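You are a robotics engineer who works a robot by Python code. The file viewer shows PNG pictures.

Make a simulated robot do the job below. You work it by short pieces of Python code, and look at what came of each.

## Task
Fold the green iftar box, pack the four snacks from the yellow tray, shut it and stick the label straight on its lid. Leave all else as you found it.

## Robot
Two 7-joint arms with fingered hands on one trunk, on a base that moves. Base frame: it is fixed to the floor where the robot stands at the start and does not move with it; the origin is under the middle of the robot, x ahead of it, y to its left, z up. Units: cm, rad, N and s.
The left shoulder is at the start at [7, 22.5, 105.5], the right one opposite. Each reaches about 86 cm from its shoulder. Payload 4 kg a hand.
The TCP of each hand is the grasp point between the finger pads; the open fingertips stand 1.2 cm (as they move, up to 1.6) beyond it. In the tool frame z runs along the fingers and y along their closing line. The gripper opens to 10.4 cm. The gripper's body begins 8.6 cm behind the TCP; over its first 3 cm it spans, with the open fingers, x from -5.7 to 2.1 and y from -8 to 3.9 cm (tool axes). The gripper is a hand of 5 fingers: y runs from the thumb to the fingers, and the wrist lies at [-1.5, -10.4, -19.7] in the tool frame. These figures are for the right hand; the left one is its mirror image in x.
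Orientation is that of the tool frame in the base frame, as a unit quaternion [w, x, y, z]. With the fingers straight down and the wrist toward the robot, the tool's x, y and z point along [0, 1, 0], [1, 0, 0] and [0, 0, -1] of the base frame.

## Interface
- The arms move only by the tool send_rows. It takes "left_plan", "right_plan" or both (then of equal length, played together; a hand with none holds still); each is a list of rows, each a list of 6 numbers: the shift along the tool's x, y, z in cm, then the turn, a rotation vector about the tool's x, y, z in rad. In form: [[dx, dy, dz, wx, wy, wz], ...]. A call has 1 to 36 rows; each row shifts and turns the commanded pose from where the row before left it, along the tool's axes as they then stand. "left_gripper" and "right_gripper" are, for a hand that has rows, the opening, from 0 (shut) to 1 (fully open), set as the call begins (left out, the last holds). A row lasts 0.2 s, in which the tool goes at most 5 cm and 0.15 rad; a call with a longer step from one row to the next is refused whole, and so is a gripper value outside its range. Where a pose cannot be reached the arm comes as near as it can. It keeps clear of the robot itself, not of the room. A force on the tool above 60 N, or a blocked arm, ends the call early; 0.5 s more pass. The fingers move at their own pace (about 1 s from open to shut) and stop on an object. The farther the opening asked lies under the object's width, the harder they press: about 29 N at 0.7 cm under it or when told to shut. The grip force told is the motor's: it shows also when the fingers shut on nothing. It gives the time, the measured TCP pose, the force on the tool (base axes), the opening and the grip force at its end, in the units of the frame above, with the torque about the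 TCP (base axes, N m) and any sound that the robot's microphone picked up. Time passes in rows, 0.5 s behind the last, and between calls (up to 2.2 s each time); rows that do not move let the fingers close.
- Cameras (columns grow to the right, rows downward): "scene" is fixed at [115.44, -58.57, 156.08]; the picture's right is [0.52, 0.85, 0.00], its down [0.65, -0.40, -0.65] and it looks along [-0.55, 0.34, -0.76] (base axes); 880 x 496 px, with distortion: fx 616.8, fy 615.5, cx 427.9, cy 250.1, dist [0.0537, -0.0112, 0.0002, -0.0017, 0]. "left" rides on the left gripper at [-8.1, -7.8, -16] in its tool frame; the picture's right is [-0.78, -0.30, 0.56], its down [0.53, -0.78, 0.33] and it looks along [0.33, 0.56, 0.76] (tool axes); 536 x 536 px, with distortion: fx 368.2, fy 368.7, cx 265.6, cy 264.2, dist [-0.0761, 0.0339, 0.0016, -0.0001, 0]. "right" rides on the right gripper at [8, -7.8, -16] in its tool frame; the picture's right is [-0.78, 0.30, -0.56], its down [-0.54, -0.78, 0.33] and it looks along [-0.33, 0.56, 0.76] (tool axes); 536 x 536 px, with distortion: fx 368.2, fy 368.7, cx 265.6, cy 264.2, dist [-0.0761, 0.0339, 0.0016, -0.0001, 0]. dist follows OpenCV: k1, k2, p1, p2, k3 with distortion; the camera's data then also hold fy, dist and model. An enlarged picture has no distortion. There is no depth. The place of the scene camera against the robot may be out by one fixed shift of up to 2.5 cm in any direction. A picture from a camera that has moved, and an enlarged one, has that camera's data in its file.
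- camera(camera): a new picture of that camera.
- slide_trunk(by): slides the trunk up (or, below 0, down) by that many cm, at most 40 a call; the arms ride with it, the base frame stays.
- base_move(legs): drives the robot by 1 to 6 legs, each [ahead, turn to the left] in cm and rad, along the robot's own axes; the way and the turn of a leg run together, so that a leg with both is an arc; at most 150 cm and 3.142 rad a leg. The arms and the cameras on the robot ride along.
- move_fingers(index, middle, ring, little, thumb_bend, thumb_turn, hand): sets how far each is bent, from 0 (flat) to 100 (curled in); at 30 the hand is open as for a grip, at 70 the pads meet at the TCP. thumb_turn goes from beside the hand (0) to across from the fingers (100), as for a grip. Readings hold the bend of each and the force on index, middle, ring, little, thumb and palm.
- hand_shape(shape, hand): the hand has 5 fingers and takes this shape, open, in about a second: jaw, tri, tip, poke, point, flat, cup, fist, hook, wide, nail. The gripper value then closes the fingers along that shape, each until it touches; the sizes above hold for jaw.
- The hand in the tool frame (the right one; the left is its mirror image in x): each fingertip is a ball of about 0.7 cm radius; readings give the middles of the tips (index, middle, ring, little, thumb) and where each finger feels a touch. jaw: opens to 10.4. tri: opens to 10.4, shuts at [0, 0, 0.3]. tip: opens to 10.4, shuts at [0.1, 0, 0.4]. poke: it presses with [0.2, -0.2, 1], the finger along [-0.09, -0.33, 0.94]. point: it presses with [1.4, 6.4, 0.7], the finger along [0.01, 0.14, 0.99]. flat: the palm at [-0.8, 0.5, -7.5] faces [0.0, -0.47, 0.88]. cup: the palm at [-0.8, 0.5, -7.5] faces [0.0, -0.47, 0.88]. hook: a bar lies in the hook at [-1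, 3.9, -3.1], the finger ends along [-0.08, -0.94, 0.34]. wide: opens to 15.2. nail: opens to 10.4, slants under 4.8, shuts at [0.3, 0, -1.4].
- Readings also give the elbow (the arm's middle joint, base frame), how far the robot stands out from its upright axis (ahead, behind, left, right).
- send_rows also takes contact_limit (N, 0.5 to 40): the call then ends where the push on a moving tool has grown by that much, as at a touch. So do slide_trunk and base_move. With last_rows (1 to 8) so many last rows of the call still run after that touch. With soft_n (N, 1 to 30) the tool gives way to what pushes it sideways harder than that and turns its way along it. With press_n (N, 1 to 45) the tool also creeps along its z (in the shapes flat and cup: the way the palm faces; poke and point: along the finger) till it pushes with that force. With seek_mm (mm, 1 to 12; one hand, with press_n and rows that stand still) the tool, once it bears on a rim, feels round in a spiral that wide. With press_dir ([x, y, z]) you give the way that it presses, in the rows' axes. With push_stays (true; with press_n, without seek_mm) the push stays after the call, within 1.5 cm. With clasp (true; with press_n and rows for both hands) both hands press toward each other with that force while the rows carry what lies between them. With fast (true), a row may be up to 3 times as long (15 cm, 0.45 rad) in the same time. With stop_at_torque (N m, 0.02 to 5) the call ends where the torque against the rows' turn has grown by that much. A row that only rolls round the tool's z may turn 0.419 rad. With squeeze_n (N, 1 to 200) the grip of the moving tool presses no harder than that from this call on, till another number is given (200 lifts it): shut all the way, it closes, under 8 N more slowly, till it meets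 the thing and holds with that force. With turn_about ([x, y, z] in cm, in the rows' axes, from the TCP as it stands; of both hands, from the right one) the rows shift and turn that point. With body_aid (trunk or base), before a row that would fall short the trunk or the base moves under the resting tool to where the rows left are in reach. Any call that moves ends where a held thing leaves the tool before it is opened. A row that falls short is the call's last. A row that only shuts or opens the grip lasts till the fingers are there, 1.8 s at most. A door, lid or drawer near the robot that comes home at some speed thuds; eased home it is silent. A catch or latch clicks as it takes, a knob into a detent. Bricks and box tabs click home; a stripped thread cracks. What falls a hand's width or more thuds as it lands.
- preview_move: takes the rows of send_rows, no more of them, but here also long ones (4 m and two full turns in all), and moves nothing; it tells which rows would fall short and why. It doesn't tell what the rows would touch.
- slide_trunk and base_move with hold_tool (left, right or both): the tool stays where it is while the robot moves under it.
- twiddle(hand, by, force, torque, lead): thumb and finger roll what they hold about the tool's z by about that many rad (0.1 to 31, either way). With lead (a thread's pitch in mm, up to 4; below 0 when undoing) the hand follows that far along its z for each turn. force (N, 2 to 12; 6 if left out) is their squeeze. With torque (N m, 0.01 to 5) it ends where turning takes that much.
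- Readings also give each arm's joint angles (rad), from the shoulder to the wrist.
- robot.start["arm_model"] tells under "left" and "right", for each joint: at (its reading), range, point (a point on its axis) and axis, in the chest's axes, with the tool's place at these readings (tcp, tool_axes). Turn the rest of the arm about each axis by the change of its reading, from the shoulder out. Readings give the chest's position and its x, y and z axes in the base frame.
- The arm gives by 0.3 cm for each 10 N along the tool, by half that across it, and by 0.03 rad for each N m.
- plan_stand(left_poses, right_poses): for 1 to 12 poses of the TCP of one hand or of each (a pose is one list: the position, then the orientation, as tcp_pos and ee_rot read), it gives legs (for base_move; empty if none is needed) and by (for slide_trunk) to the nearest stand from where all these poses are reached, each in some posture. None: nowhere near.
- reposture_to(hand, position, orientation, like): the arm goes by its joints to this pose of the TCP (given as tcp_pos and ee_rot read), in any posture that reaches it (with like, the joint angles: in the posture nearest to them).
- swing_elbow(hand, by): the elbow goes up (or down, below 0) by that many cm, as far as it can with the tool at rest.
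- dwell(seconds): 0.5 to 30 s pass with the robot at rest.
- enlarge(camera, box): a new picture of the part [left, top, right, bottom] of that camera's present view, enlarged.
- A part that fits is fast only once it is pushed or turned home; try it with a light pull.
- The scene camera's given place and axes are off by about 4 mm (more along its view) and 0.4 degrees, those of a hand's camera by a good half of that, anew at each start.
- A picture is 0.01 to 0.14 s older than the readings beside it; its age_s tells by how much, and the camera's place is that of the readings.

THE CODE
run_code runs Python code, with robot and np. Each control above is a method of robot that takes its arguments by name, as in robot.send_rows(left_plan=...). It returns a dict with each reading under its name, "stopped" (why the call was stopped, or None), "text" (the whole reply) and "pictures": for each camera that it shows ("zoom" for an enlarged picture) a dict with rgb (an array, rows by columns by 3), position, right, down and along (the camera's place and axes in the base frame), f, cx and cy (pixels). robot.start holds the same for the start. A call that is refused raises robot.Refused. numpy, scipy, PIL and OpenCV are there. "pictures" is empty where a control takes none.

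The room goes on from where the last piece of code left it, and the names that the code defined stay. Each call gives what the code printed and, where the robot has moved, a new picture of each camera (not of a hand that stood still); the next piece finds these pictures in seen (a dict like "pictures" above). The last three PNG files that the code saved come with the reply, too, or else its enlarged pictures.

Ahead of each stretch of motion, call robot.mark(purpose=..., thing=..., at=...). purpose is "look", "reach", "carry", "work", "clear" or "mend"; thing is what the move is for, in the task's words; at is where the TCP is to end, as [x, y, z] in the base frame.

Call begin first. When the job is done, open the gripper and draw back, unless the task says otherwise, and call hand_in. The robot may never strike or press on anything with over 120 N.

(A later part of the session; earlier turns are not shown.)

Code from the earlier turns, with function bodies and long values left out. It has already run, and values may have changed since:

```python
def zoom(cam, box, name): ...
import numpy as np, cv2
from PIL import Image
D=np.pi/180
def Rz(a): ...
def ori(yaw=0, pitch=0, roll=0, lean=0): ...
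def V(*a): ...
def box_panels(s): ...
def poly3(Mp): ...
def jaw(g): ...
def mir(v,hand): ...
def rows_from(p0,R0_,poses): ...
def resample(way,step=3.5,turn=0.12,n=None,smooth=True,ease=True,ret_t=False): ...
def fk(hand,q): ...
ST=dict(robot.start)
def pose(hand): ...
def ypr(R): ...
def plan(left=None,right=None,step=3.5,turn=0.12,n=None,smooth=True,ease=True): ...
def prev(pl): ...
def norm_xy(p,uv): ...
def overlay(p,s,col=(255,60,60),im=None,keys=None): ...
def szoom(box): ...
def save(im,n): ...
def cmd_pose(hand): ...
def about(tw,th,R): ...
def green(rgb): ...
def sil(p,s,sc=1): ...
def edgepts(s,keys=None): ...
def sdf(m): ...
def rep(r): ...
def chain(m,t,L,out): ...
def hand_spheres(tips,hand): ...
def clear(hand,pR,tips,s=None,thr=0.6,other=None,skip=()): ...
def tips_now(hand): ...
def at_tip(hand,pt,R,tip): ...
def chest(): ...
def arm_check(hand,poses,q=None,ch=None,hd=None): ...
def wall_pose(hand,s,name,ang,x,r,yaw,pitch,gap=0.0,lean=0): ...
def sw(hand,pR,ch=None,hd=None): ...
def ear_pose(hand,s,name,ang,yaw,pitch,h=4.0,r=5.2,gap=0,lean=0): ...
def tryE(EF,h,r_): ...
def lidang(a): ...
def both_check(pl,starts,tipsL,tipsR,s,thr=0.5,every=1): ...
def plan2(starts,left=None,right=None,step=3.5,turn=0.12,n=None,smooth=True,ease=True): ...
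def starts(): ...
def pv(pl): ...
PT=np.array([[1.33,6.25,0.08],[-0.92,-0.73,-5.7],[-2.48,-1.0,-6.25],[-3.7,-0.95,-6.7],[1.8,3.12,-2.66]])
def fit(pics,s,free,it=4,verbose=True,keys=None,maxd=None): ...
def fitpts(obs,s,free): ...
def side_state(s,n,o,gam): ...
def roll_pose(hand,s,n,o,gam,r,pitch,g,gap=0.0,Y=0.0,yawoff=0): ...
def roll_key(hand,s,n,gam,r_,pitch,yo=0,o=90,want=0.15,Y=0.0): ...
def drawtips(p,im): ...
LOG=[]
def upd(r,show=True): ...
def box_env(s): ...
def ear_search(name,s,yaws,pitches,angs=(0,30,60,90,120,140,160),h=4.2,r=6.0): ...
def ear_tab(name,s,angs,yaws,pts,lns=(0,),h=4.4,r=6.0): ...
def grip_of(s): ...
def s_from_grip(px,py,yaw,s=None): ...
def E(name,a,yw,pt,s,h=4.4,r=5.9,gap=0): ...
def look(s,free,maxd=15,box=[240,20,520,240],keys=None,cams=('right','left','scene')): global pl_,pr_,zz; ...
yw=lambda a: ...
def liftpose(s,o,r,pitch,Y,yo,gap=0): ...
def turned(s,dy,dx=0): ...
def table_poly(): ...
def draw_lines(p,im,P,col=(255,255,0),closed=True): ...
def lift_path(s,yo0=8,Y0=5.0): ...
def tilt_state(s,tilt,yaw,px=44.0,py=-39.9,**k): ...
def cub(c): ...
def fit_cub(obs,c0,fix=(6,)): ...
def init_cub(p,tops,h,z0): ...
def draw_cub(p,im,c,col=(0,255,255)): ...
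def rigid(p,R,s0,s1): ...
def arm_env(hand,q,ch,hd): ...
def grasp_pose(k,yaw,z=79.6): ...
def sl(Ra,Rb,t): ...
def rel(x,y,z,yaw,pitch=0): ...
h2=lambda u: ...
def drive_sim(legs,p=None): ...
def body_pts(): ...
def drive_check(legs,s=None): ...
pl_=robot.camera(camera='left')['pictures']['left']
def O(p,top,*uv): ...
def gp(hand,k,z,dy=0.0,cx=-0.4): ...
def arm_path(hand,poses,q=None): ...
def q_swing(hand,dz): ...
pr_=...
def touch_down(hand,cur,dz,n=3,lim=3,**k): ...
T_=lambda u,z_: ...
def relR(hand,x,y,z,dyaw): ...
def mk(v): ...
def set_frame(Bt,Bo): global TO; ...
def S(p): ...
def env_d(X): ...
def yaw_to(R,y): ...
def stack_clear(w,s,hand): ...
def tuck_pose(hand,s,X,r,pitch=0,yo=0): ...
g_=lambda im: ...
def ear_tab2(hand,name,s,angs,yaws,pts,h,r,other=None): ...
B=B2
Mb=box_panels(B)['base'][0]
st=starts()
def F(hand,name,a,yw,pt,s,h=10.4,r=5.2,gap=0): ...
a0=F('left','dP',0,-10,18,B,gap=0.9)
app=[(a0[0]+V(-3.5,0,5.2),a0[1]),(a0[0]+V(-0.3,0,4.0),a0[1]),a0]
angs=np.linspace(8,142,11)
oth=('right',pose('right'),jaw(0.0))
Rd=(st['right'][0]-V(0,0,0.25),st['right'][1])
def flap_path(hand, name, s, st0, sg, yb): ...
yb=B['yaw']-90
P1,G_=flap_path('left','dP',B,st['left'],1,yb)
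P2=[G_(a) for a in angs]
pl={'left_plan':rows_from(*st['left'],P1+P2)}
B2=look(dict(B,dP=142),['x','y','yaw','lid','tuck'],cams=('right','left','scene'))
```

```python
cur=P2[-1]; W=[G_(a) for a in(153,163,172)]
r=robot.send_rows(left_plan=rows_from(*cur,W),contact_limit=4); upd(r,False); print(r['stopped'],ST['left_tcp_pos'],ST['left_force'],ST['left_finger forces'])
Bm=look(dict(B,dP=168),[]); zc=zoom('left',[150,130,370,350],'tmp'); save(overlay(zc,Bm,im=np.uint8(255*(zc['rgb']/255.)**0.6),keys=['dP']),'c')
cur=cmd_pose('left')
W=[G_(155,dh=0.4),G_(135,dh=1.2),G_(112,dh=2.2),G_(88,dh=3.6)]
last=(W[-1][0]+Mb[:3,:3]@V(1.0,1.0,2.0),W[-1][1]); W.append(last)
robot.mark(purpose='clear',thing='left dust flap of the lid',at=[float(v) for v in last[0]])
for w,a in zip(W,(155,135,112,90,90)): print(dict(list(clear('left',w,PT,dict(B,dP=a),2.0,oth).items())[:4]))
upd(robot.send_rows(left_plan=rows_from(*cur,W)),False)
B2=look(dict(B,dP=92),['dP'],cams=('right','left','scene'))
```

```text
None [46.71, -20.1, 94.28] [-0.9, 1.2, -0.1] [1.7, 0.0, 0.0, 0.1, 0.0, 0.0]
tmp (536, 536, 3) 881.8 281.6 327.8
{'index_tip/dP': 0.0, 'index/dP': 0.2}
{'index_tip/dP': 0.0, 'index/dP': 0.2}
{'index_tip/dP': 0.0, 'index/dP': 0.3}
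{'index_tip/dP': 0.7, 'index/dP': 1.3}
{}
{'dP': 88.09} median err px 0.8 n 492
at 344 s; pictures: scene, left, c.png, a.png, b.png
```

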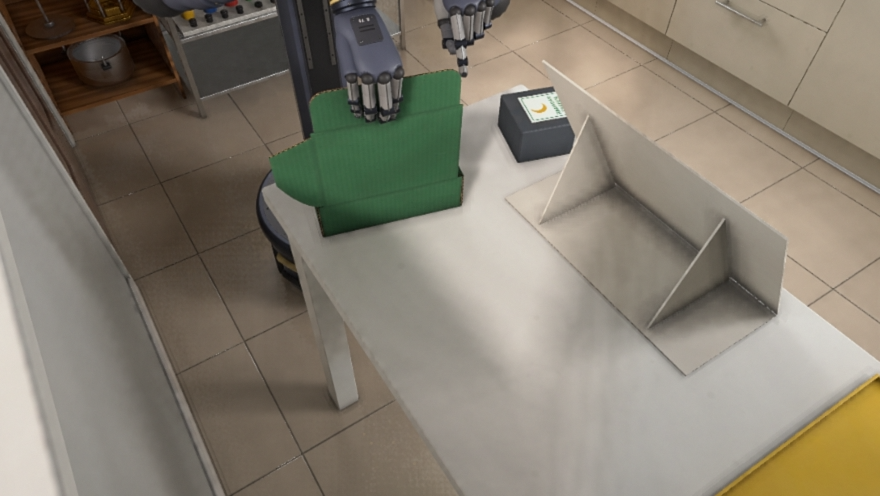

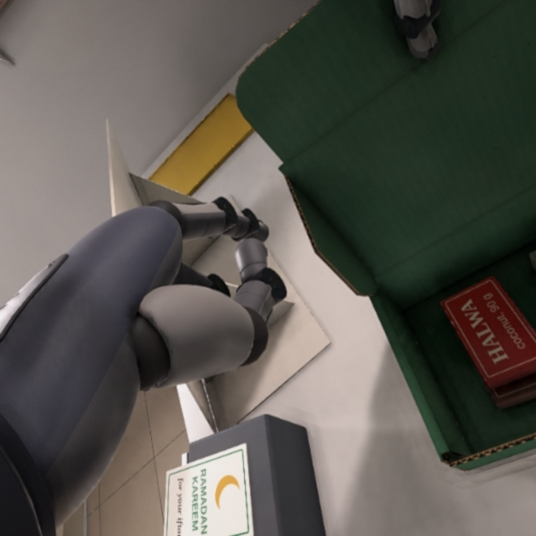

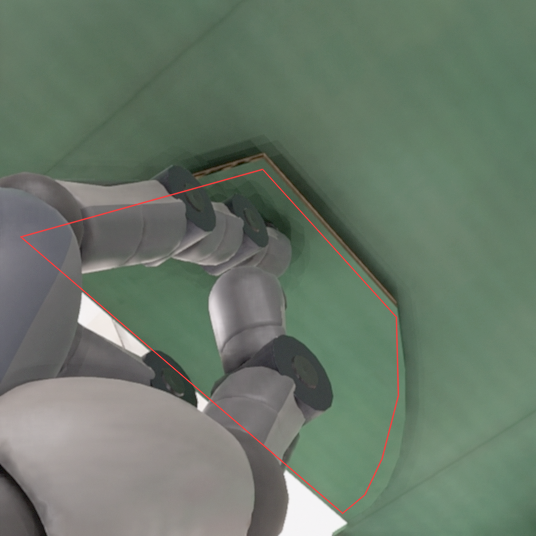

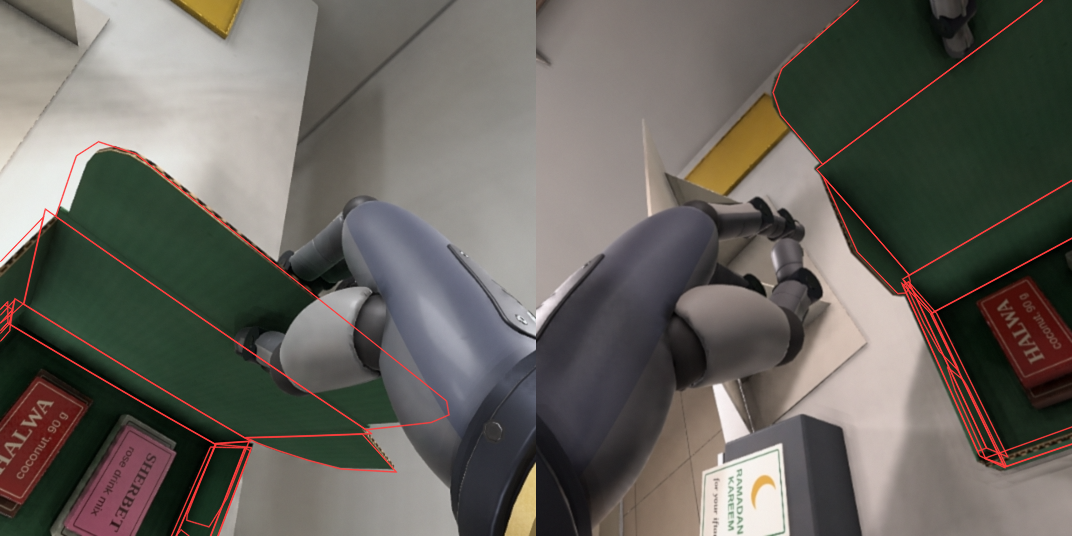

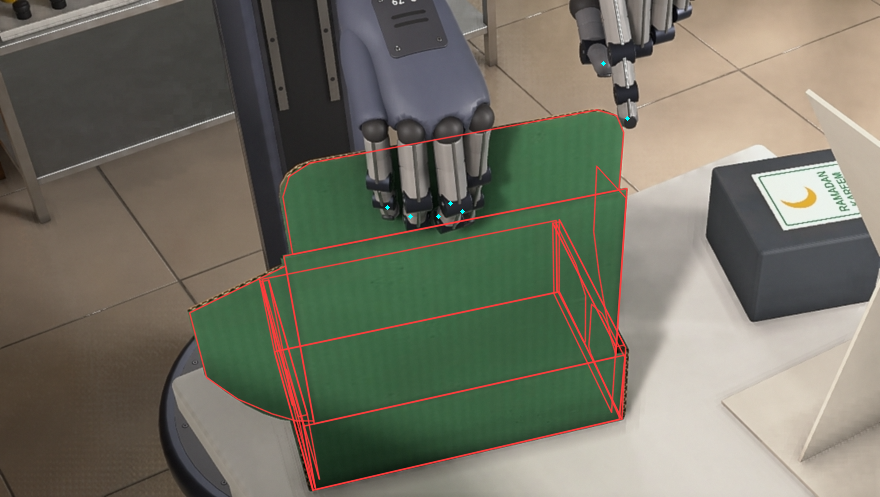

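```python
import inspect
print(B2)
B['dP']=88
s=dict(B)
for k,(M,*rest) in box_panels(s).items():
    print(k, np.round(poly3(box_panels(s)[k]),1).tolist())
print({k:v for k,v in ST.items() if k not in('text','pictures')})
B2=look(B,['back','lid','tuck','dP','dN'],8,[380,120,620,330],None,('right','left','scene'))
```

```text
{'x': 43.318059848069225, 'y': -27.451175550697215, 'z': 78.15, 'yaw': 75.7382114831672, 'front': 88, 'eFN': 90, 'eFP': 90, 'back': 85.61082613881463, 'lid': 1.8866648423073693, 'eBP': 90, 'eBN': 90, 'oN': 90, 'tN': 90, 'iN': 90, 'oP': 90, 'ry': 0, 'tP': 90.0, 'rx': 0, 'iP': 90.0, 'tuck': -2.540216606960678, 'dP': 88.08950816851049}
base [[48.0, -41.2, 78.2], [54.0, -17.6, 78.2], [38.7, -13.7, 78.2], [32.7, -37.3, 78.2]]
front [[32.7, -37.1, 78.2], [38.6, -13.9, 78.2], [38.4, -13.9, 85.4], [32.5, -37.0, 85.4]]
back [[53.9, -17.8, 78.2], [48.0, -41.0, 78.2], [48.6, -41.1, 85.4], [54.5, -18.0, 85.4]]
eFP [[38.6, -13.9, 78.4], [45.4, -15.6, 78.6], [45.8, -15.8, 79.0], [45.7, -15.7, 83.7], [43.3, -15.1, 84.9], [38.4, -13.9, 85.1]]
eFN [[32.7, -37.1, 78.4], [39.5, -38.8, 78.6], [40.0, -38.9, 79.0], [39.8, -38.9, 83.7], [37.4, -38.3, 84.9], [32.5, -37.0, 85.1]]
eBN [[48.0, -41.0, 78.4], [41.3, -39.3, 78.9], [40.8, -39.1, 79.3], [41.2, -39.2, 84.0], [43.6, -39.9, 85.1], [48.5, -41.1, 85.1]]
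eBP [[53.9, -17.8, 78.4], [47.2, -16.1, 78.9], [46.7, -16.0, 79.3], [47.1, -16.1, 84.0], [49.5, -16.7, 85.1], [54.4, -17.9, 85.1]]
oP [[38.6, -13.7, 78.2], [54.0, -17.6, 78.2], [54.0, -17.6, 85.6], [38.6, -13.7, 85.6]]
tP [[38.9, -13.8, 85.6], [53.7, -17.6, 85.6], [53.6, -18.2, 85.6], [38.7, -14.4, 85.6]]
iP [[38.7, -14.4, 85.6], [53.6, -18.2, 85.6], [53.3, -18.1, 78.6], [39.0, -14.5, 78.6]]
oN [[48.0, -41.2, 78.2], [32.6, -37.3, 78.2], [32.6, -37.3, 85.6], [48.0, -41.2, 85.6]]
tN [[47.7, -41.1, 85.6], [32.9, -37.3, 85.6], [33.1, -36.7, 85.6], [47.9, -40.5, 85.6]]
iN [[47.9, -40.5, 85.6], [33.1, -36.7, 85.6], [33.4, -36.8, 78.6], [47.6, -40.4, 78.6]]
lid [[54.3, -18.7, 85.4], [48.8, -40.4, 85.4], [49.4, -40.6, 100.8], [54.9, -18.8, 100.8]]
tuck [[54.8, -19.4, 100.8], [49.5, -40.0, 100.8], [49.9, -40.1, 105.4], [50.2, -39.6, 106.8], [50.6, -38.4, 107.5], [54.9, -21.3, 107.5], [55.2, -20.0, 106.8], [55.2, -19.5, 105.4]]
dN [[48.8, -40.4, 85.7], [48.5, -41.6, 86.1], [48.2, -43.0, 87.3], [47.8, -45.0, 89.4], [47.5, -46.6, 92.0], [47.7, -46.7, 97.8], [49.4, -40.5, 100.0]]
dP [[54.3, -18.7, 85.7], [53.2, -18.4, 86.2], [51.8, -17.9, 87.4], [49.9, -17.4, 89.6], [48.5, -17.0, 92.3], [48.7, -17.0, 98.1], [54.9, -18.8, 100.0]]
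{'stopped': None, 't': 344.0, 'left_tcp_pos': [44.07, -12.61, 100.65], 'left_ee_rot': [0.078, 0.777, 0.621, 0.061], 'left_force': [-0.7, 0.2, 0.6], 'left_ft_torque': [0.0, -0.03, -0.02], 'left_gripper_width': 0.02, 'left_finger_force': 0.0, 'left_shape': 'point', 'left_bend': [28.0, 100.0, 100.0, 100.0, 98.0, 87.0], 'left_finger forces': [0.0, 0.1, 0.1, 0.0, 0.0, 0.1], 'left_fingertips': [[-1.45, 6.28, 0.0], [1.0, -0.72, -5.69], [2.55, -0.88, -6.12], [3.71, -1.05, -6.72], [-1.8, 3.02, -2.73]], 'left_joint angles': [0.59, 0.278, -0.44, 2.162, 0.129, -1.815, 0.543], 'left_elbow': [21.11, 10.01, 94.32], 'right_tcp_pos': [52.51, -30.35, 102.44], 'right_ee_rot': [-0.003, 0.764, 0.645, 0.003], 'right_force': [0.7, -2.5, 13.3], 'right_ft_torque': [0.1, 0.06, 0.17], 'right_gripper_width': 0.0, 'right_finger_force': 29.0, 'right_shape': 'jaw', 'right_bend': [70.0, 71.0, 72.0, 72.0, 69.0, 100.0], 'right_finger forces': [16.0, 8.1, 5.4, 1.2, 31.2, 0.0], 'right_fingertips': [[0.58, 0.23, 0.42], [-0.98, 0.29, 0.29], [-2.72, 0.14, -0.14], [-4.05, -0.01, -1.15], [0.14, -0.75, 0.33]], 'right_joint angles': [1.283, 0.187, -1.047, 1.335, 0.661, -1.518, 0.852], 'right_elbow': [19.94, -49.11, 111.77], 'trunk travel left (down, up)': [-69.6, 24.4], 'robot x, y, heading': [-11.51, -13.76, -0.236], 'stands out': [70.8, 27.0, 37.6, 34.8], 'chest position': [-11.78, -13.69, 120.22], 'chest axes': [[0.9723, -0.2338, 0.0013], [0.2338, 0.9723, 0.0004], [-0.0014, -0.0001, 1.0]], 'arm_model': {'left': {'at': [1.56469, -0.15499, -0.70459, 1.17513, 0.50108, -1.96507, 0.78121], 'range': [[-1.15192, 2.96706], [-0.40143, 2.56563], [-2.56563, 2.56563], [0.03491, 2.51327], [-2.86234, 2.86234], [-2.00713, 2.00713], [-3.00197, 3.00197]], 'point': [[6.99, 15.52, 0.0], [6.99, 22.52, 0.0], [16.77, 21.0, -0.05],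 [39.4, 16.15, 1.34], [44.2, 9.91, 7.7], [50.37, -3.79, 22.48], [53.68, -3.78, 18.09]], 'axis': [[0.0, -1.0, 0.0002], [0.0059, 0.0002, 1.0], [-0.988, 0.1543, 0.0058], [-0.1214, -0.7529, -0.6469], [-0.2927, 0.6498, -0.7014], [-0.562, -0.7104, -0.4236], [-0.6017, -0.0002, 0.7987]], 'slides': [False, False, False, False, False, False, False], 'tcp': [60.81, -5.28, 2.76], 'tool_axes': [[-0.0005, 1.0, -0.0002], [1.0, 0.0005, -0.0001], [-0.0001, -0.0002, -1.0]]}, 'right': {'at': [0.75398, 2.15164, -0.70668, 2.08864, 1.91166, -0.83985, 0.1391], 'range': [[-1.15192, 2.96706], [-0.40143, 2.56563], [-2.56563, 2.56563], [0.03491, 2.51327], [-2.86234, 2.86234], [-2.00713, 2.00713], [-3.00197, 3.00197]], 'point': [[6.99, -15.48, 0.01], [6.99, -22.48, 0.01], [3.27, -30.75, 3.97], [-3.56, -50.77, 13.47], [6.53, -51.55, 13.4], [27.41, -49.35, 11.52], [30.72, -49.34, 7.12]], 'axis': [[0.0, -1.0, 0.0002], [-0.7288, -0.0002, -0.6847], [-0.3757, -0.8359, 0.4001], [0.0379, 0.4175, 0.9079], [0.9905, 0.1042, -0.0893], [0.1116, -0.9903, 0.0825], [0.6018, 0.0013, -0.7987]], 'slides': [False, False, False, False, False, False, False], 'tcp': [37.85, -47.82, -8.21], 'tool_axes': [[-0.0009, 1.0, 0.0009], [1.0, 0.0009, -0.0001], [-0.0001, 0.0009, -1.0]]}}, "left joints allow a turn about the tool's z of": [4.014, -0.698], "right joints allow a turn about the tool's z of": [1.396, -1.571], 'stopped in row 5 (right hand)': "the force on the tool changed by as much as was asked; the commanded pose now lies on the row's line, as far along as the tool got", 'left_mean force': [0.06, -0.3, 0.16], 'right_mean force': [0.33, 0.09, -0.12], 'right_still pressing with': 17, 'right_touch': [[0.56, -0.05, 0.42], [-0.87, -0.17, 0.28], [-2.7, -0.27, -0.11], [-4.17, -0.34, -1.23], [0.04, -0.45, 0.32]], 'right hand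 out of reach, approached as far as the arm can': 'row 5 (row 5: joint 2 at its end (1 is at the shoulder); short by 1.0 cm and 0.07 rad)', 'left_touch': [[-1.06, 6.89, 0.47], None, None, None, None], 'left_still pressing with': 18, 'stopped in row 6 (right hand)': "the force on the tool changed by as much as was asked; the commanded pose now lies on the row's line, as far along as the tool got", 'stopped in row 7 (right hand)': "the force on the tool changed by as much as was asked; the commanded pose now lies on the row's line, as far along as the tool got", 'left hand out of reach, approached as far as the arm can': 'row 1', 'heard': 'click, click', 'cut short': 'leg 2', 'stopped in row 3 (right hand)': "the force on the tool changed by as much as was asked; the commanded pose now lies on the row's line, as far along as the tool got", 'stopped in row 3 (left hand)': "the force on the tool changed by as much as was asked; the commanded pose now lies on the row's line, as far along as the tool got"}
{'back': 86.39, 'lid': 0.74, 'tuck': -0.69, 'dP': 88.19, 'dN': -1.75} median err px 0.58 n 393
at 344 s; pictures: a.png, b.png
```

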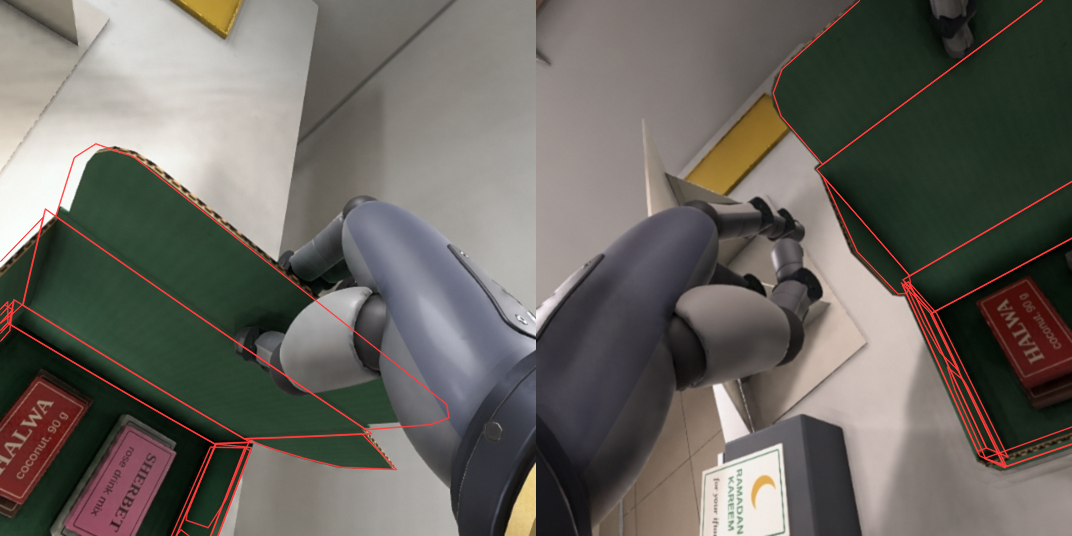

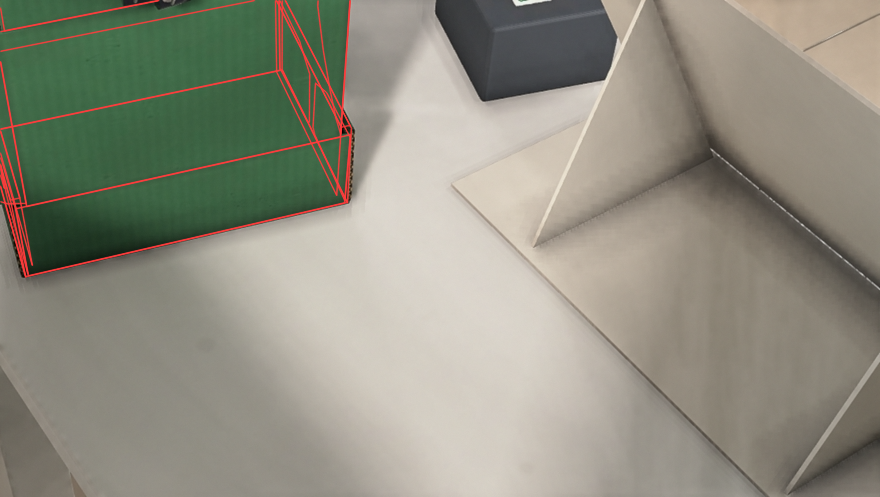

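```python
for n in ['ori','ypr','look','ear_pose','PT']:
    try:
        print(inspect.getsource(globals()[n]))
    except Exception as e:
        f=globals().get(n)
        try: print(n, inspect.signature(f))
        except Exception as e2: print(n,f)
print(jaw(0.66), jaw(0))
sc=robot.camera(camera='scene')['pictures']['scene']
Image.fromarray(sc['rgb']).save('a.png')
zz=szoom([250,20,520,230]); save(overlay(zz,B2),'b')
print(starts())
```

```text
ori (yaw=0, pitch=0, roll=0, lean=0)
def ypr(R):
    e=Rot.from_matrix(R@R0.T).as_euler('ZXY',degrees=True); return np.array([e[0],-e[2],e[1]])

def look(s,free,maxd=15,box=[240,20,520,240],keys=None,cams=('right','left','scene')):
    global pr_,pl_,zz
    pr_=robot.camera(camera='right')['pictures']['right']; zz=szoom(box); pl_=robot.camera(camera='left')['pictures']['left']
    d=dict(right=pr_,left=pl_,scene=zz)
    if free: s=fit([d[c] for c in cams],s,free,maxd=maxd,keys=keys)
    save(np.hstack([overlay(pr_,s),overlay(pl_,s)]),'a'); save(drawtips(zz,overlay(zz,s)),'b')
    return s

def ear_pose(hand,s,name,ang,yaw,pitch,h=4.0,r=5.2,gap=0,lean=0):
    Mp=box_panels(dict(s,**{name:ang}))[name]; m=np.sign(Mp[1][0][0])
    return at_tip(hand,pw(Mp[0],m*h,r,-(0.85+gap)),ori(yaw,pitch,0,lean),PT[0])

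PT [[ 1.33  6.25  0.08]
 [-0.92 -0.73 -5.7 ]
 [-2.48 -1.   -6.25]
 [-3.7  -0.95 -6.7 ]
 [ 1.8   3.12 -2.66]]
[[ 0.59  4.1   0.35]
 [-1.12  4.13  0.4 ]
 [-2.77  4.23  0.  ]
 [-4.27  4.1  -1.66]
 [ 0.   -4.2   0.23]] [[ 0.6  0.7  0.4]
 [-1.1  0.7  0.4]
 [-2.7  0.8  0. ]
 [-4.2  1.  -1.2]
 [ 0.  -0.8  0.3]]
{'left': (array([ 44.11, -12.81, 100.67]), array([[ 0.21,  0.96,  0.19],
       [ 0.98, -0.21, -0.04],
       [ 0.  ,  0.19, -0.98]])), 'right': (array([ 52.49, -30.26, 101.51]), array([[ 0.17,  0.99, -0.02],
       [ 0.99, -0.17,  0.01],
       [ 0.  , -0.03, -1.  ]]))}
at 344 s; pictures: scene, a.png, b.png
```

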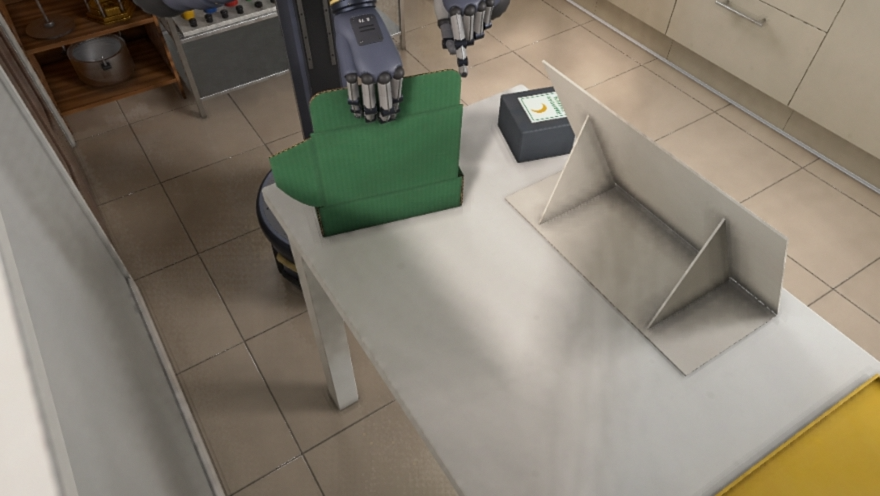

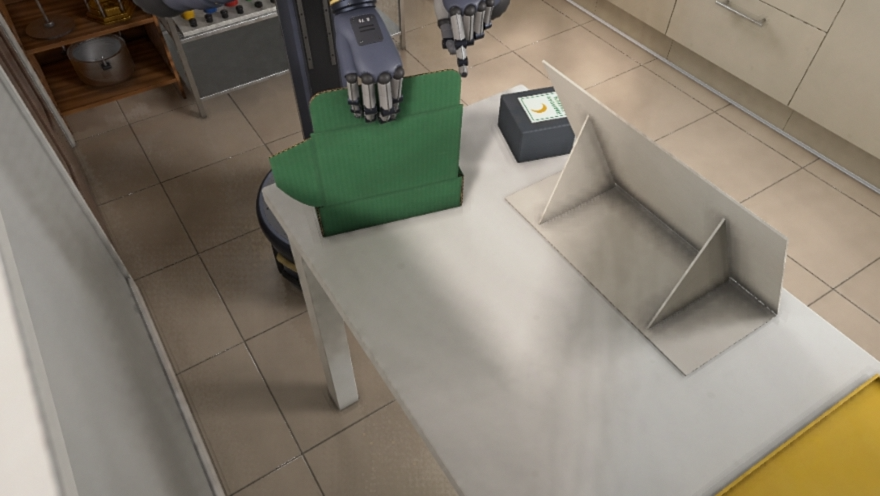

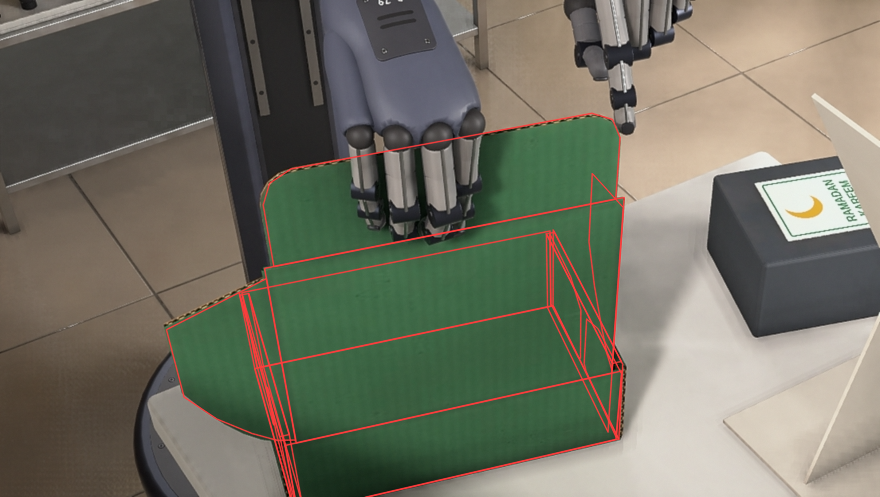

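```python
B=dict(B2); B['dN']=0
st=starts(); yb=B['yaw']-90; f_=Rz(yb)@V(1,0,0); l_=Rz(yb)@V(0,1,0)
P1,G_=flap_path('right','dN',B,st['right'],-1,yb)
a0=G_(0,0.9); print(a0[0],ypr(a0[1]))
Rend=(a0[0]+V(0,0,5.5)+f_*1.2,a0[1])
r0=st['right']; r1=(r0[0]+V(0,0,1.0),r0[1])
RW=[(r1[0]-l_*6+V(0,0,1.0),ori(yb+0,1)),(r1[0]-l_*13+V(0,0,1.2)-f_*0.8,ori(yb-5,3)),Rend]
L1=tuck_pose('left',B,15,4.0); L2=tuck_pose('left',B,9,3.8); L3=tuck_pose('left',B,1.5,3.5)
LW=[(L1[0]-f_*4+V(0,0,-0.3),ori(yb-1,4)),(L1[0]-l_*1.5-f_*0.8,L1[1]),L2,L3]
nO=4
RP=[(r0[0]+V(0,0,1.0*min(1,(i+1)/2)),r0[1]) for i in range(nO)]+resample([r1]+RW,n=9)
RP+= [RP[-1]]*3
LPp=[st['left']]*nO+resample([st['left']]+LW,n=12)
pl={'left_plan':rows_from(*st['left'],LPp),'right_plan':rows_from(*st['right'],RP)}
both_check(pl,st,jaw(0.66),jaw(0.66),B,thr=1.0)
pv(pl)
print(clear('left',st['left'],jaw(1.0),B,1.5,('right',st['right'],jaw(0))))
print(clear('right',Rend,PT,B,1.5,('left',L3,jaw(0))))
for a in [0,30,60,90,120,142,153,163,172,176]:
    print(a,sw('right',G_(a)),clear('right',G_(a),PT,dict(B,dN=a),0.5,('left',L3,jaw(0))))
print(sw('left',L3), arm_path('left',LPp[3::3])[0], arm_path('right',RP[3::3]+[G_(a) for a in (0,60,120,172)])[0])
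```

```text
[ 43.41 -44.53  96.18] [-24.26   4.     0.  ]
15 L {'cam/otherhand': -0.3} R {'cam/otherhand': -0.3}
16 L {'cam/otherhand': -0.6} R {'cam/otherhand': -0.6}
preview: every row is in reach
{}
{'cam/otherhand': -0.6}
0 41.9 {'index/dN': -0.4, 'index_tip/dN': 0.0}
30 39.0 {'index/dN': -0.5, 'index_tip/dN': 0.0}
60 36.7 {'index/dN': -0.4, 'index_tip/dN': 0.0}
90 35.3 {'index/dN': -0.2, 'index_tip/dN': 0.0}
120 35.4 {'index_tip/dN': 0.0, 'index/dN': 0.1}
142 36.3 {'index_tip/dN': 0.0, 'index/dN': 0.2}
153 37.0 {'index_tip/dN': 0.0, 'index/dN': 0.2}
163 37.7 {'index_tip/dN': 0.0, 'index/dN': 0.3}
172 38.4 {'index_tip/dN': 0.0, 'index/dN': 0.3}
176 38.7 {'index_tip/dN': 0.0, 'index/dN': 0.3, 'index_tip/lid': 0.4}
52.7 [(np.float64(0.0), 23.0, 127.3, 95.0, array([21., 10., 95.])), (np.float64(0.0), 19.2, 121.1, 98.0, array([25.,  8., 98.])), (np.float64(0.0), 15.5, 112.8, 103.0, array([ 29.,   4., 103.])), (np.float64(0.0), 17.1, 113.2, 105.0, array([ 29.,  -0., 105.])), (np.float64(0.0), 19.6, 114.7, 106.0, array([ 28.,  -4., 106.]))] [(np.float64(0.0), 30.5, 115.6, 112.0, array([ 20., -49., 112.])), (np.float64(0.0), 35.0, 117.7, 112.0, array([ 18., -53., 112.])), (np.float64(0.0), 40.4, 120.4, 111.0, array([ 15., -57., 111.])), (np.float64(0.0), 42.6, 124.8, 109.0, array([ 11., -60., 109.])), (np.float64(0.0), 42.6, 124.8, 109.0, array([ 11., -60., 109.])), (np.float64(0.0), 41.6, 126.8, 107.0, array([  9., -61., 107.])), (np.float64(0.0), 43.1, 132.2, 106.0, array([  6., -62., 106.])), (np.float64(0.0), 41.0, 134.1, 104.0, array([  7., -60., 104.])), (np.float64(0.0), 38.3, 131.7, 103.0, array([  8., -59., 103.]))]
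at 344 s; pictures: scene
```

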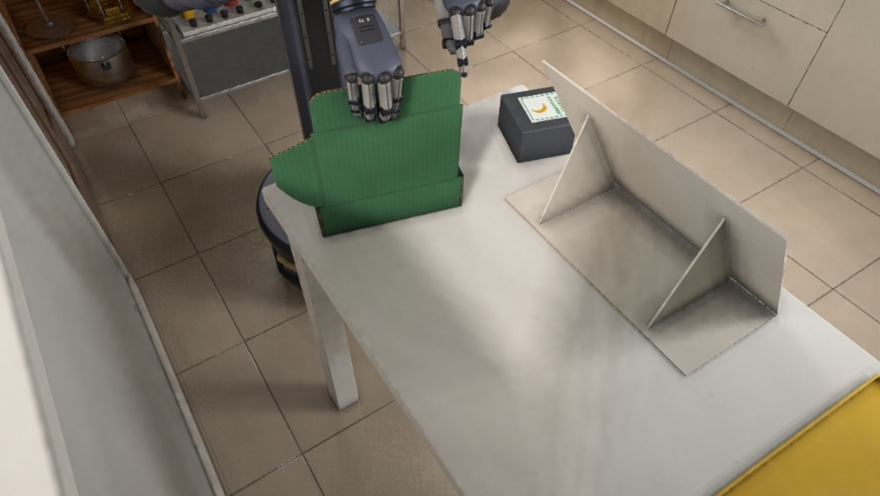

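```python
Rend=(a0[0]+V(0,0,4.6)-l_*2.0+f_*0.6,a0[1])
RW=[(r1[0]-l_*6+V(0,0,0.8),ori(yb+0,1)),(r1[0]-l_*13.5+V(0,0,0.8)-f_*0.8,ori(yb-5,3)),Rend]
L3=tuck_pose('left',B,2.0,3.5)
LW=[(L1[0]-f_*4+V(0,0,-0.3),ori(yb-1,4)),(L1[0]-l_*1.5-f_*0.8,L1[1]),L2,L3]
RP=[(r0[0]+V(0,0,1.0*min(1,(i+1)/2)),r0[1]) for i in range(nO)]+resample([r1]+RW,n=10)
RP+= [RP[-1]]*2
LPp=[st['left']]*nO+resample([st['left']]+LW,n=12)
pl={'left_plan':rows_from(*st['left'],LPp),'right_plan':rows_from(*st['right'],RP)}
both_check(pl,st,jaw(0.66),jaw(0.66),B,thr=1.2)
print(clear('right',Rend,PT,B,2.5,('left',L3,jaw(0))))
if pv(pl):
    robot.mark(purpose='reach',thing='lid of the green iftar box (left hand takes over the hold)',at=[float(v) for v in L3[0]])
    upd(robot.hand_shape(shape='jaw',hand='left'),False)
    r=robot.send_rows(**pl,left_gripper=0.66,right_gripper=0.66); upd(r)
    B2=look(B,['back','lid','tuck','dP','dN'],15,[250,20,520,230])
```

```text
{'cam/otherhand': 1.2}
preview: every row is in reach
t 349.2 stopped: None
  right [43.46, -46.52, 100.68] ypl [-24.6   4.5   0.4] F [-0.3, 0.3, -0.1] w 6.96 ff [0.1, 0.0, 0.0, 0.1, 0.0, 0.0] elb [9.43, -61.57, 108.76] q [1.096, 0.667, -0.96, 1.824, 0.611, -1.599, 1.044]
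{'back': 85.81, 'lid': 2.09, 'tuck': -0.43, 'dP': 83.78, 'dN': -0.15} median err px 1.0 n 404
at 349 s; pictures: scene, right, left, a.png, b.png
```

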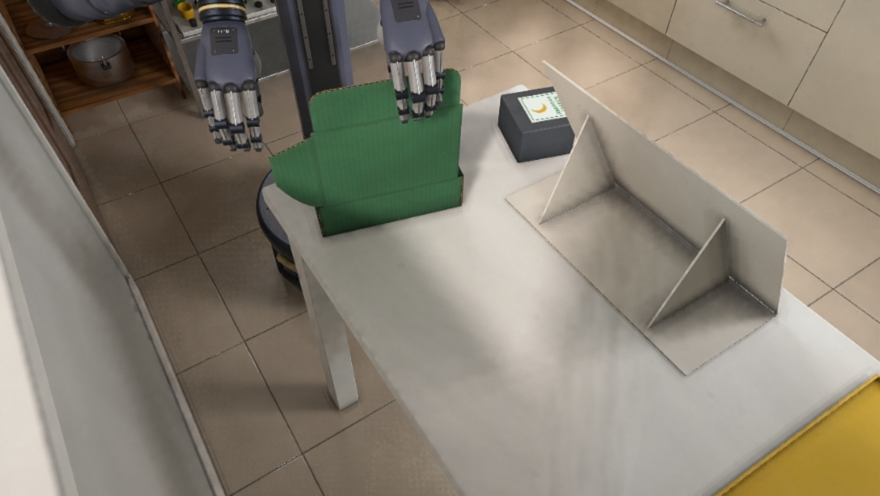

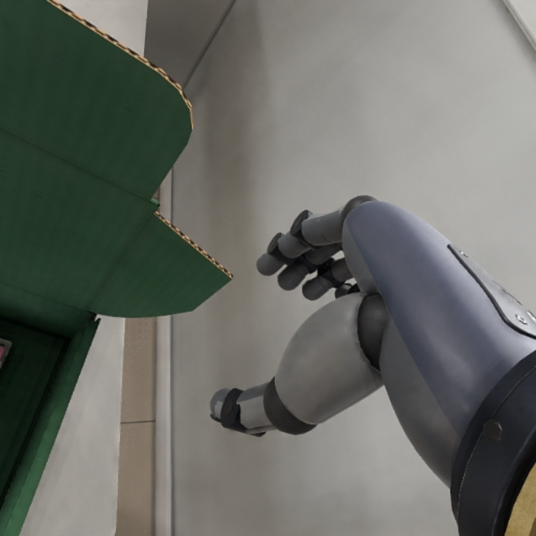

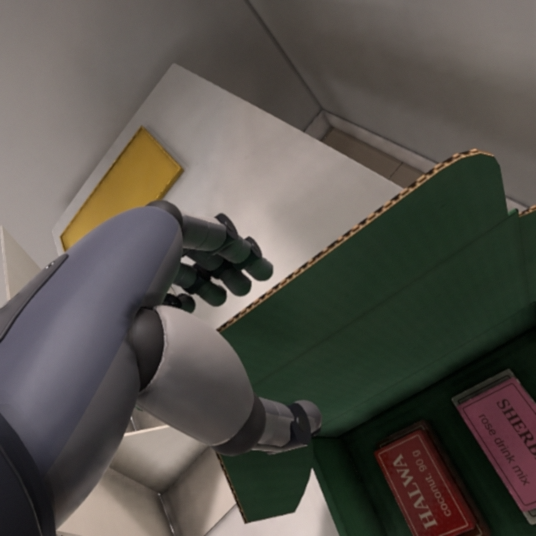

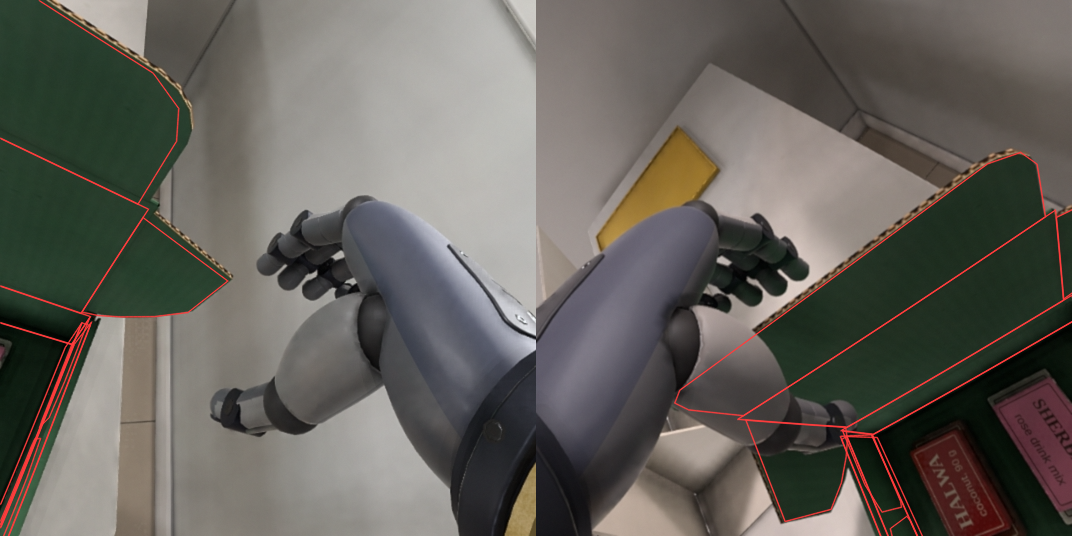

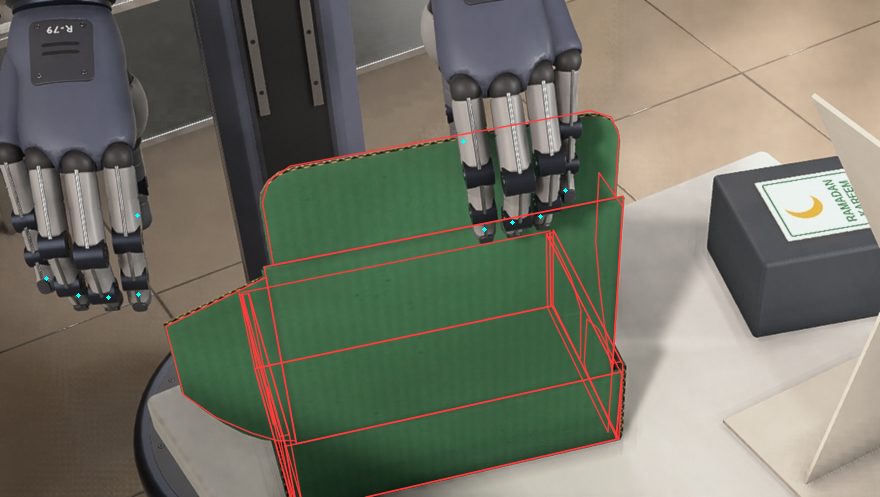

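```python
for pics in ([pr_],[pl_],[zz],[pr_,pl_],[pr_,pl_,zz]):
    t=fit(pics,B2,['x','y','yaw','back','lid','tuck','dN','dP'],maxd=18)
save(np.hstack([overlay(pr_,t),overlay(pl_,t)]),'a')
print(ST['left_tcp_pos'],ypr(pose('left')[1]),ST['left_force'],ST['chest position'],ST['robot x, y, heading'])
```

```text
{'x': 43.32, 'y': -27.97, 'yaw': 76.19, 'back': 86.94, 'lid': 0.12, 'tuck': 1.57, 'dN': -1.09, 'dP': 83.78} median err px 0.45 n 104
{'x': 43.58, 'y': -27.21, 'yaw': 75.12, 'back': 89.64, 'lid': -2.61, 'tuck': -0.2, 'dN': -11.5, 'dP': 87.04} median err px 0.51 n 83
{'x': 43.32, 'y': -27.51, 'yaw': 75.46, 'back': 84.21, 'lid': 3.76, 'tuck': -2.48, 'dN': 1.56, 'dP': 78.43} median err px 0.4 n 243
{'x': 43.49, 'y': -28.02, 'yaw': 76.36, 'back': 89.17, 'lid': -2.22, 'tuck': 2.0, 'dN': -1.49, 'dP': 78.99} median err px 0.69 n 184
{'x': 43.35, 'y': -27.54, 'yaw': 76.12, 'back': 85.94, 'lid': 1.71, 'tuck': 0.82, 'dN': 1.8, 'dP': 83.31} median err px 0.98 n 407
[52.91, -27.9, 104.42] [-17.98   0.28  -0.2 ] [0.8, -0.1, -0.5] [-11.64, -13.64, 120.2] [-11.51, -13.76, -0.236]
at 349 s; pictures: a.png
```

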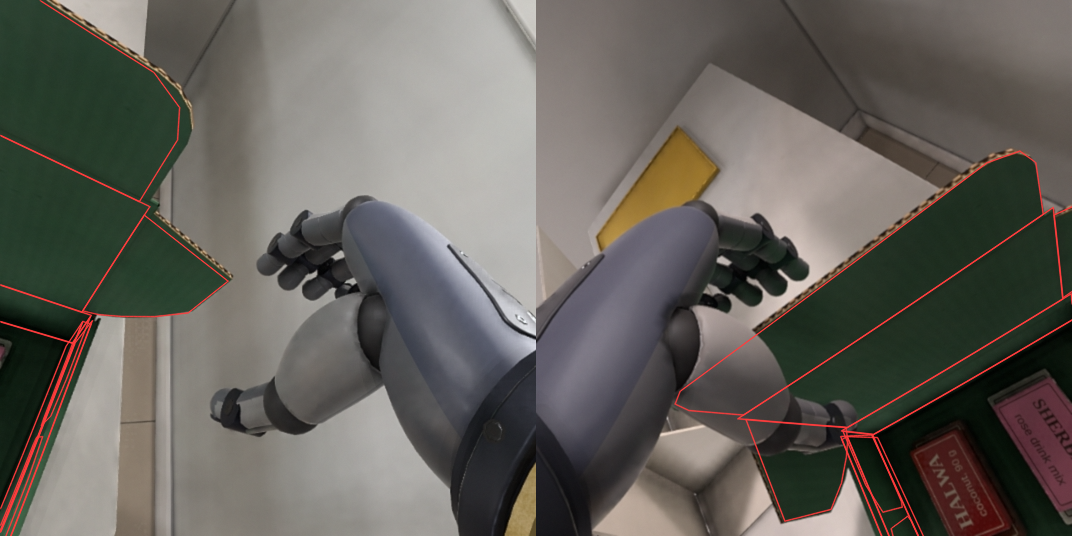

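```python
B.update(y=-27.7,yaw=76.0,back=86.4,lid=0.9,tuck=0,dN=0,dP=86); yb=B['yaw']-90
robot.mark(purpose='reach',thing='right dust flap of the green iftar box',at=[float(v) for v in a0[0]])
upd(robot.hand_shape(shape='point',hand='right'),False)
st=starts()
P1,G_=flap_path('right','dN',B,st['right'],-1,yb); a0=G_(0,0.9)
RP=resample([st['right'],(a0[0]+V(0,0,2.0)-l_*0.6+f_*0.4,a0[1]),a0],n=5)
pl={'left_plan':[[0]*6]*5,'right_plan':rows_from(*st['right'],RP)}
both_check({'right_plan':pl['right_plan']},st,jaw(0),PT,B,thr=0.4)
r=robot.send_rows(**pl,left_gripper=0.0,squeeze_n=200); upd(r)
print(ST['left_gripper_width'],ST['left_finger_force'],ST['left_finger forces'],ST['left_force'])
robot.mark(purpose='work',thing='green iftar box (hold it down by its lid)',at=[float(v) for v in st['left'][0]-V(0,0,0.8)])
touch_down('left',st['left'],1.2,n=4,lim=9)
B2=look(B,['back','lid','tuck','dP','dN'],15,[250,20,520,230])
```

```text
t 352.3 stopped: None
  right [43.6, -44.85, 96.1] ypl [-23.9   4.5  -0.3] F [-0.3, -0.4, 0.7] w 9.61 ff [0.1, 0.0, 0.0, 0.0, 0.1, 0.0] elb [9.11, -60.29, 106.69] q [1.019, 0.634, -1.007, 1.817, 0.522, -1.55, 1.086]
3.2 0.0 [0.0, 0.0, 0.0, 0.0, 0.0, 0.1] [0.5, -1.1, 0.6]
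left touch: None [52.64, -27.87, 103.22] [0.7, 0.2, 1.3] [14.5, 6.0, 1.4, 0.1, 22.1, 0.1]
{'back': 87.45, 'lid': 1.6, 'tuck': -3.65, 'dP': 86.28, 'dN': -1.69} median err px 1.65 n 399
at 354 s; pictures: scene, right, left, a.png, b.png
```

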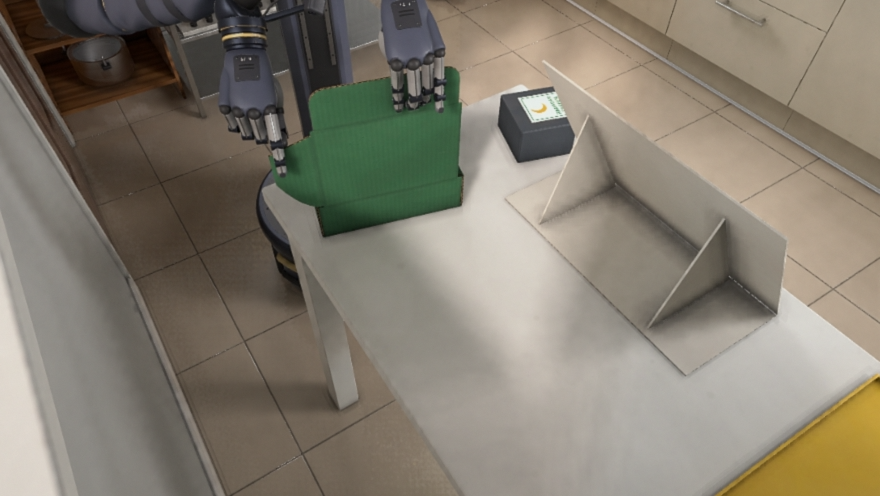

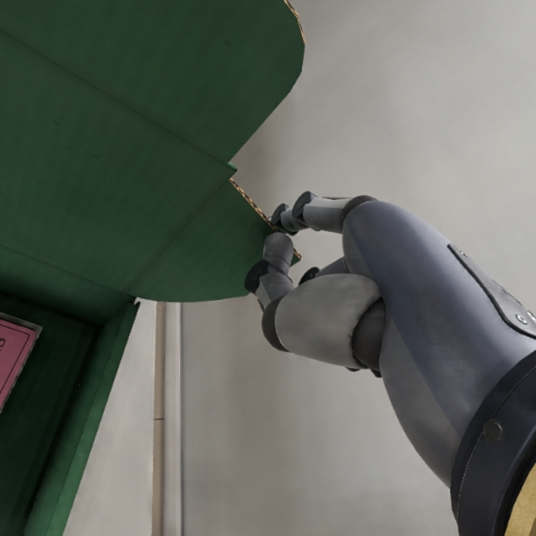

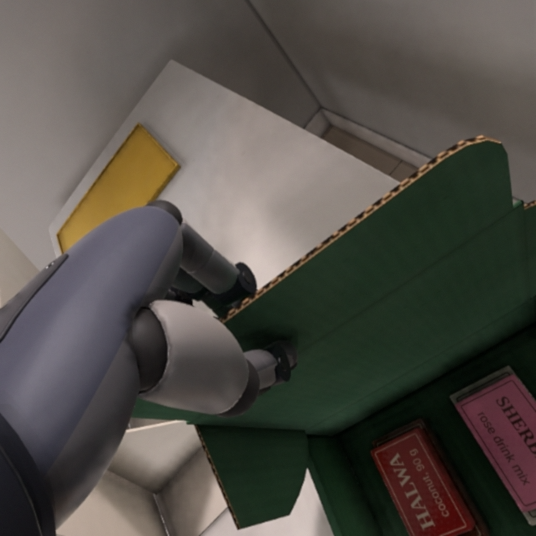

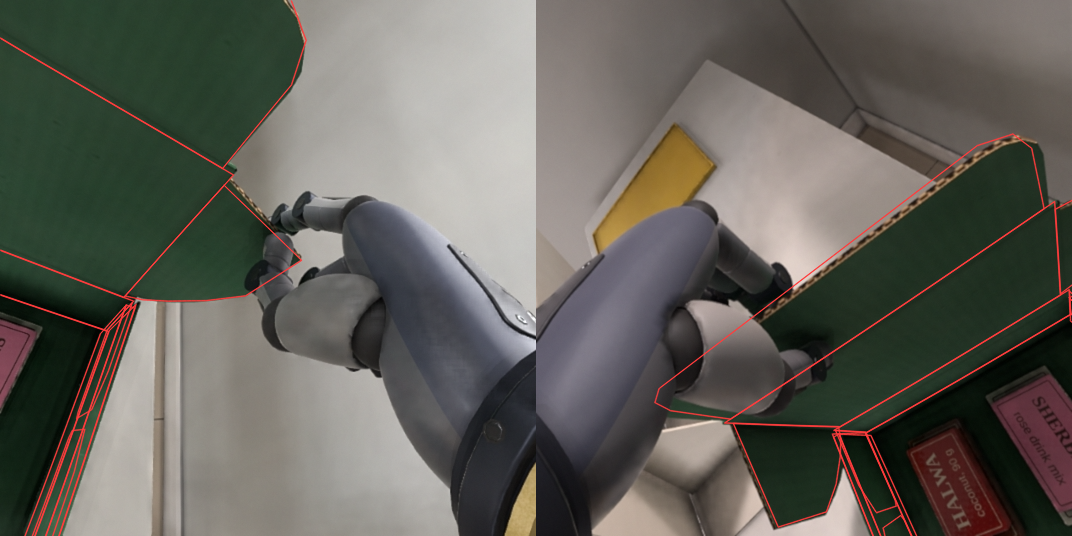

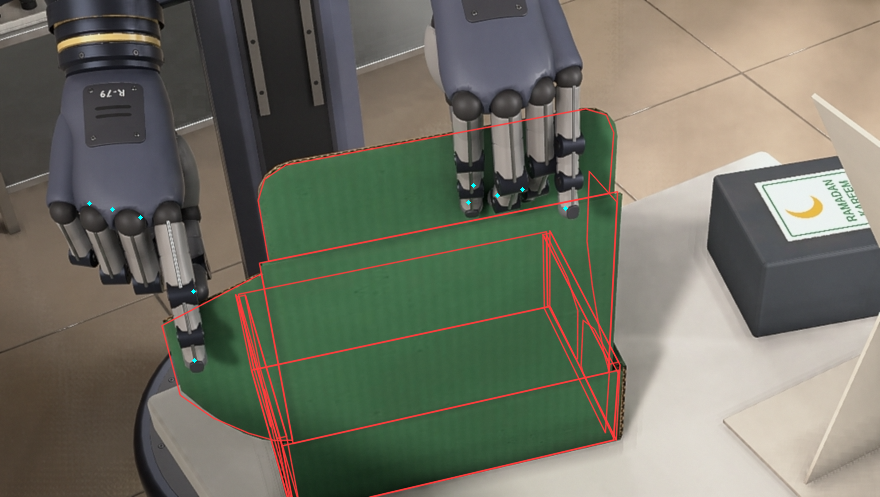

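```python
print({k:ST[k] for k in ST if k.startswith('left_')})
print(LOG[-1][:1500])
st=starts(); print(st['left'][0],ypr(st['left'][1]))
```

```text
{'left_tcp_pos': [52.64, -27.87, 103.22], 'left_ee_rot': [0.003, 0.809, 0.588, 0.0], 'left_force': [0.7, 0.2, 1.3], 'left_ft_torque': [0.0, -0.04, -0.01], 'left_gripper_width': 0.0, 'left_finger_force': 28.8, 'left_shape': 'jaw', 'left_bend': [70.0, 71.0, 71.0, 45.0, 67.0, 100.0], 'left_finger forces': [14.5, 6.0, 1.4, 0.1, 22.1, 0.1], 'left_fingertips': [[-0.62, 0.17, 0.46], [1.18, 0.19, 0.27], [2.69, 0.15, 0.09], [4.28, 4.21, -1.16], [-0.03, -1.04, 0.15]], 'left_joint angles': [1.152, 0.099, -0.799, 1.37, 0.457, -1.63, 0.693], 'left_elbow': [30.76, 1.0, 108.12], 'left_mean force': [0.06, -0.3, 0.16], 'left_touch': [[-0.6, -0.25, 0.4], [1.11, -0.34, 0.32], [2.76, -0.38, 0.07], None, [0.01, -0.51, 0.26]], 'left_still pressing with': 18}
t: 353.9
left_tcp_pos: [52.64, -27.87, 103.22]
left_ee_rot: [0.003, 0.809, 0.588, 0.0]
left_force: [0.7, 0.2, 1.3]
left_ft_torque: [0.0, -0.04, -0.01]
left_gripper_width: 0.0
left_finger_force: 28.8
left_shape: jaw
left_bend: [70.0, 71.0, 71.0, 45.0, 67.0, 100.0]
left_finger forces: [14.5, 6.0, 1.4, 0.1, 22.1, 0.1]
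left_fingertips: [[-0.62, 0.17, 0.46], [1.18, 0.19, 0.27], [2.69, 0.15, 0.09], [4.28, 4.21, -1.16], [-0.03, -1.04, 0.15]]
left_touch: [[-0.6, -0.25, 0.4], [1.11, -0.34, 0.32], [2.76, -0.38, 0.07], -, [0.01, -0.51, 0.26]]
left_joint angles: [1.152, 0.099, -0.799, 1.37, 0.457, -1.63, 0.693]
left_elbow: [30.76, 1.0, 108.12]
right_tcp_pos: [43.62, -44.84, 96.13]
right_ee_rot: [0.034, 0.838, 0.545, 0.019]
right_force: [0.5, 0.5, -0.3]
right_ft_torque: [0.04, 0.01, 0.02]
right_gripper_width: 9.61
right_finger_force: 0.0
right_shape: point
right_bend: [29.0, 100.0, 100.0, 100.0, 98.0, 87.0]
right_finger forces: [0.0, 0.0, 0.0, 0.0, 0.1, 0.0]
right_fingertips: [[1.49, 6.27, 0.0], [-0.95, -0.73, -5.66], [-2.51, -1.04, -6.17], [-3.74, -0.98, -6.69], [1.78, 3.08, -2.71]]
right_joint angles: [1.019, 0.634, -1.007, 1.817, 0.522, -1.55, 1.086]
right_elbow: [9.11, -60.29, 106.69]
left joints allow a turn about the tool's z of: [1.745, -1.396]
trunk travel left (down, up): [-69.6, 24.4]
robot x, y, heading: [-11.51, -13.76, -0.236]
stands out: [71.2, 27.0, 31.9, 48.4]
chest position: [-11.64, -13.64, 120.2]
chest axes: [[0.9723, -0.2337, -0.0002], [0.2337, 0.9723, 0.0], [0.0001, -
[ 52.78 -27.91 103.2 ] [-18.66   1.14  -0.51]
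at 354 s; pictures: scene
```

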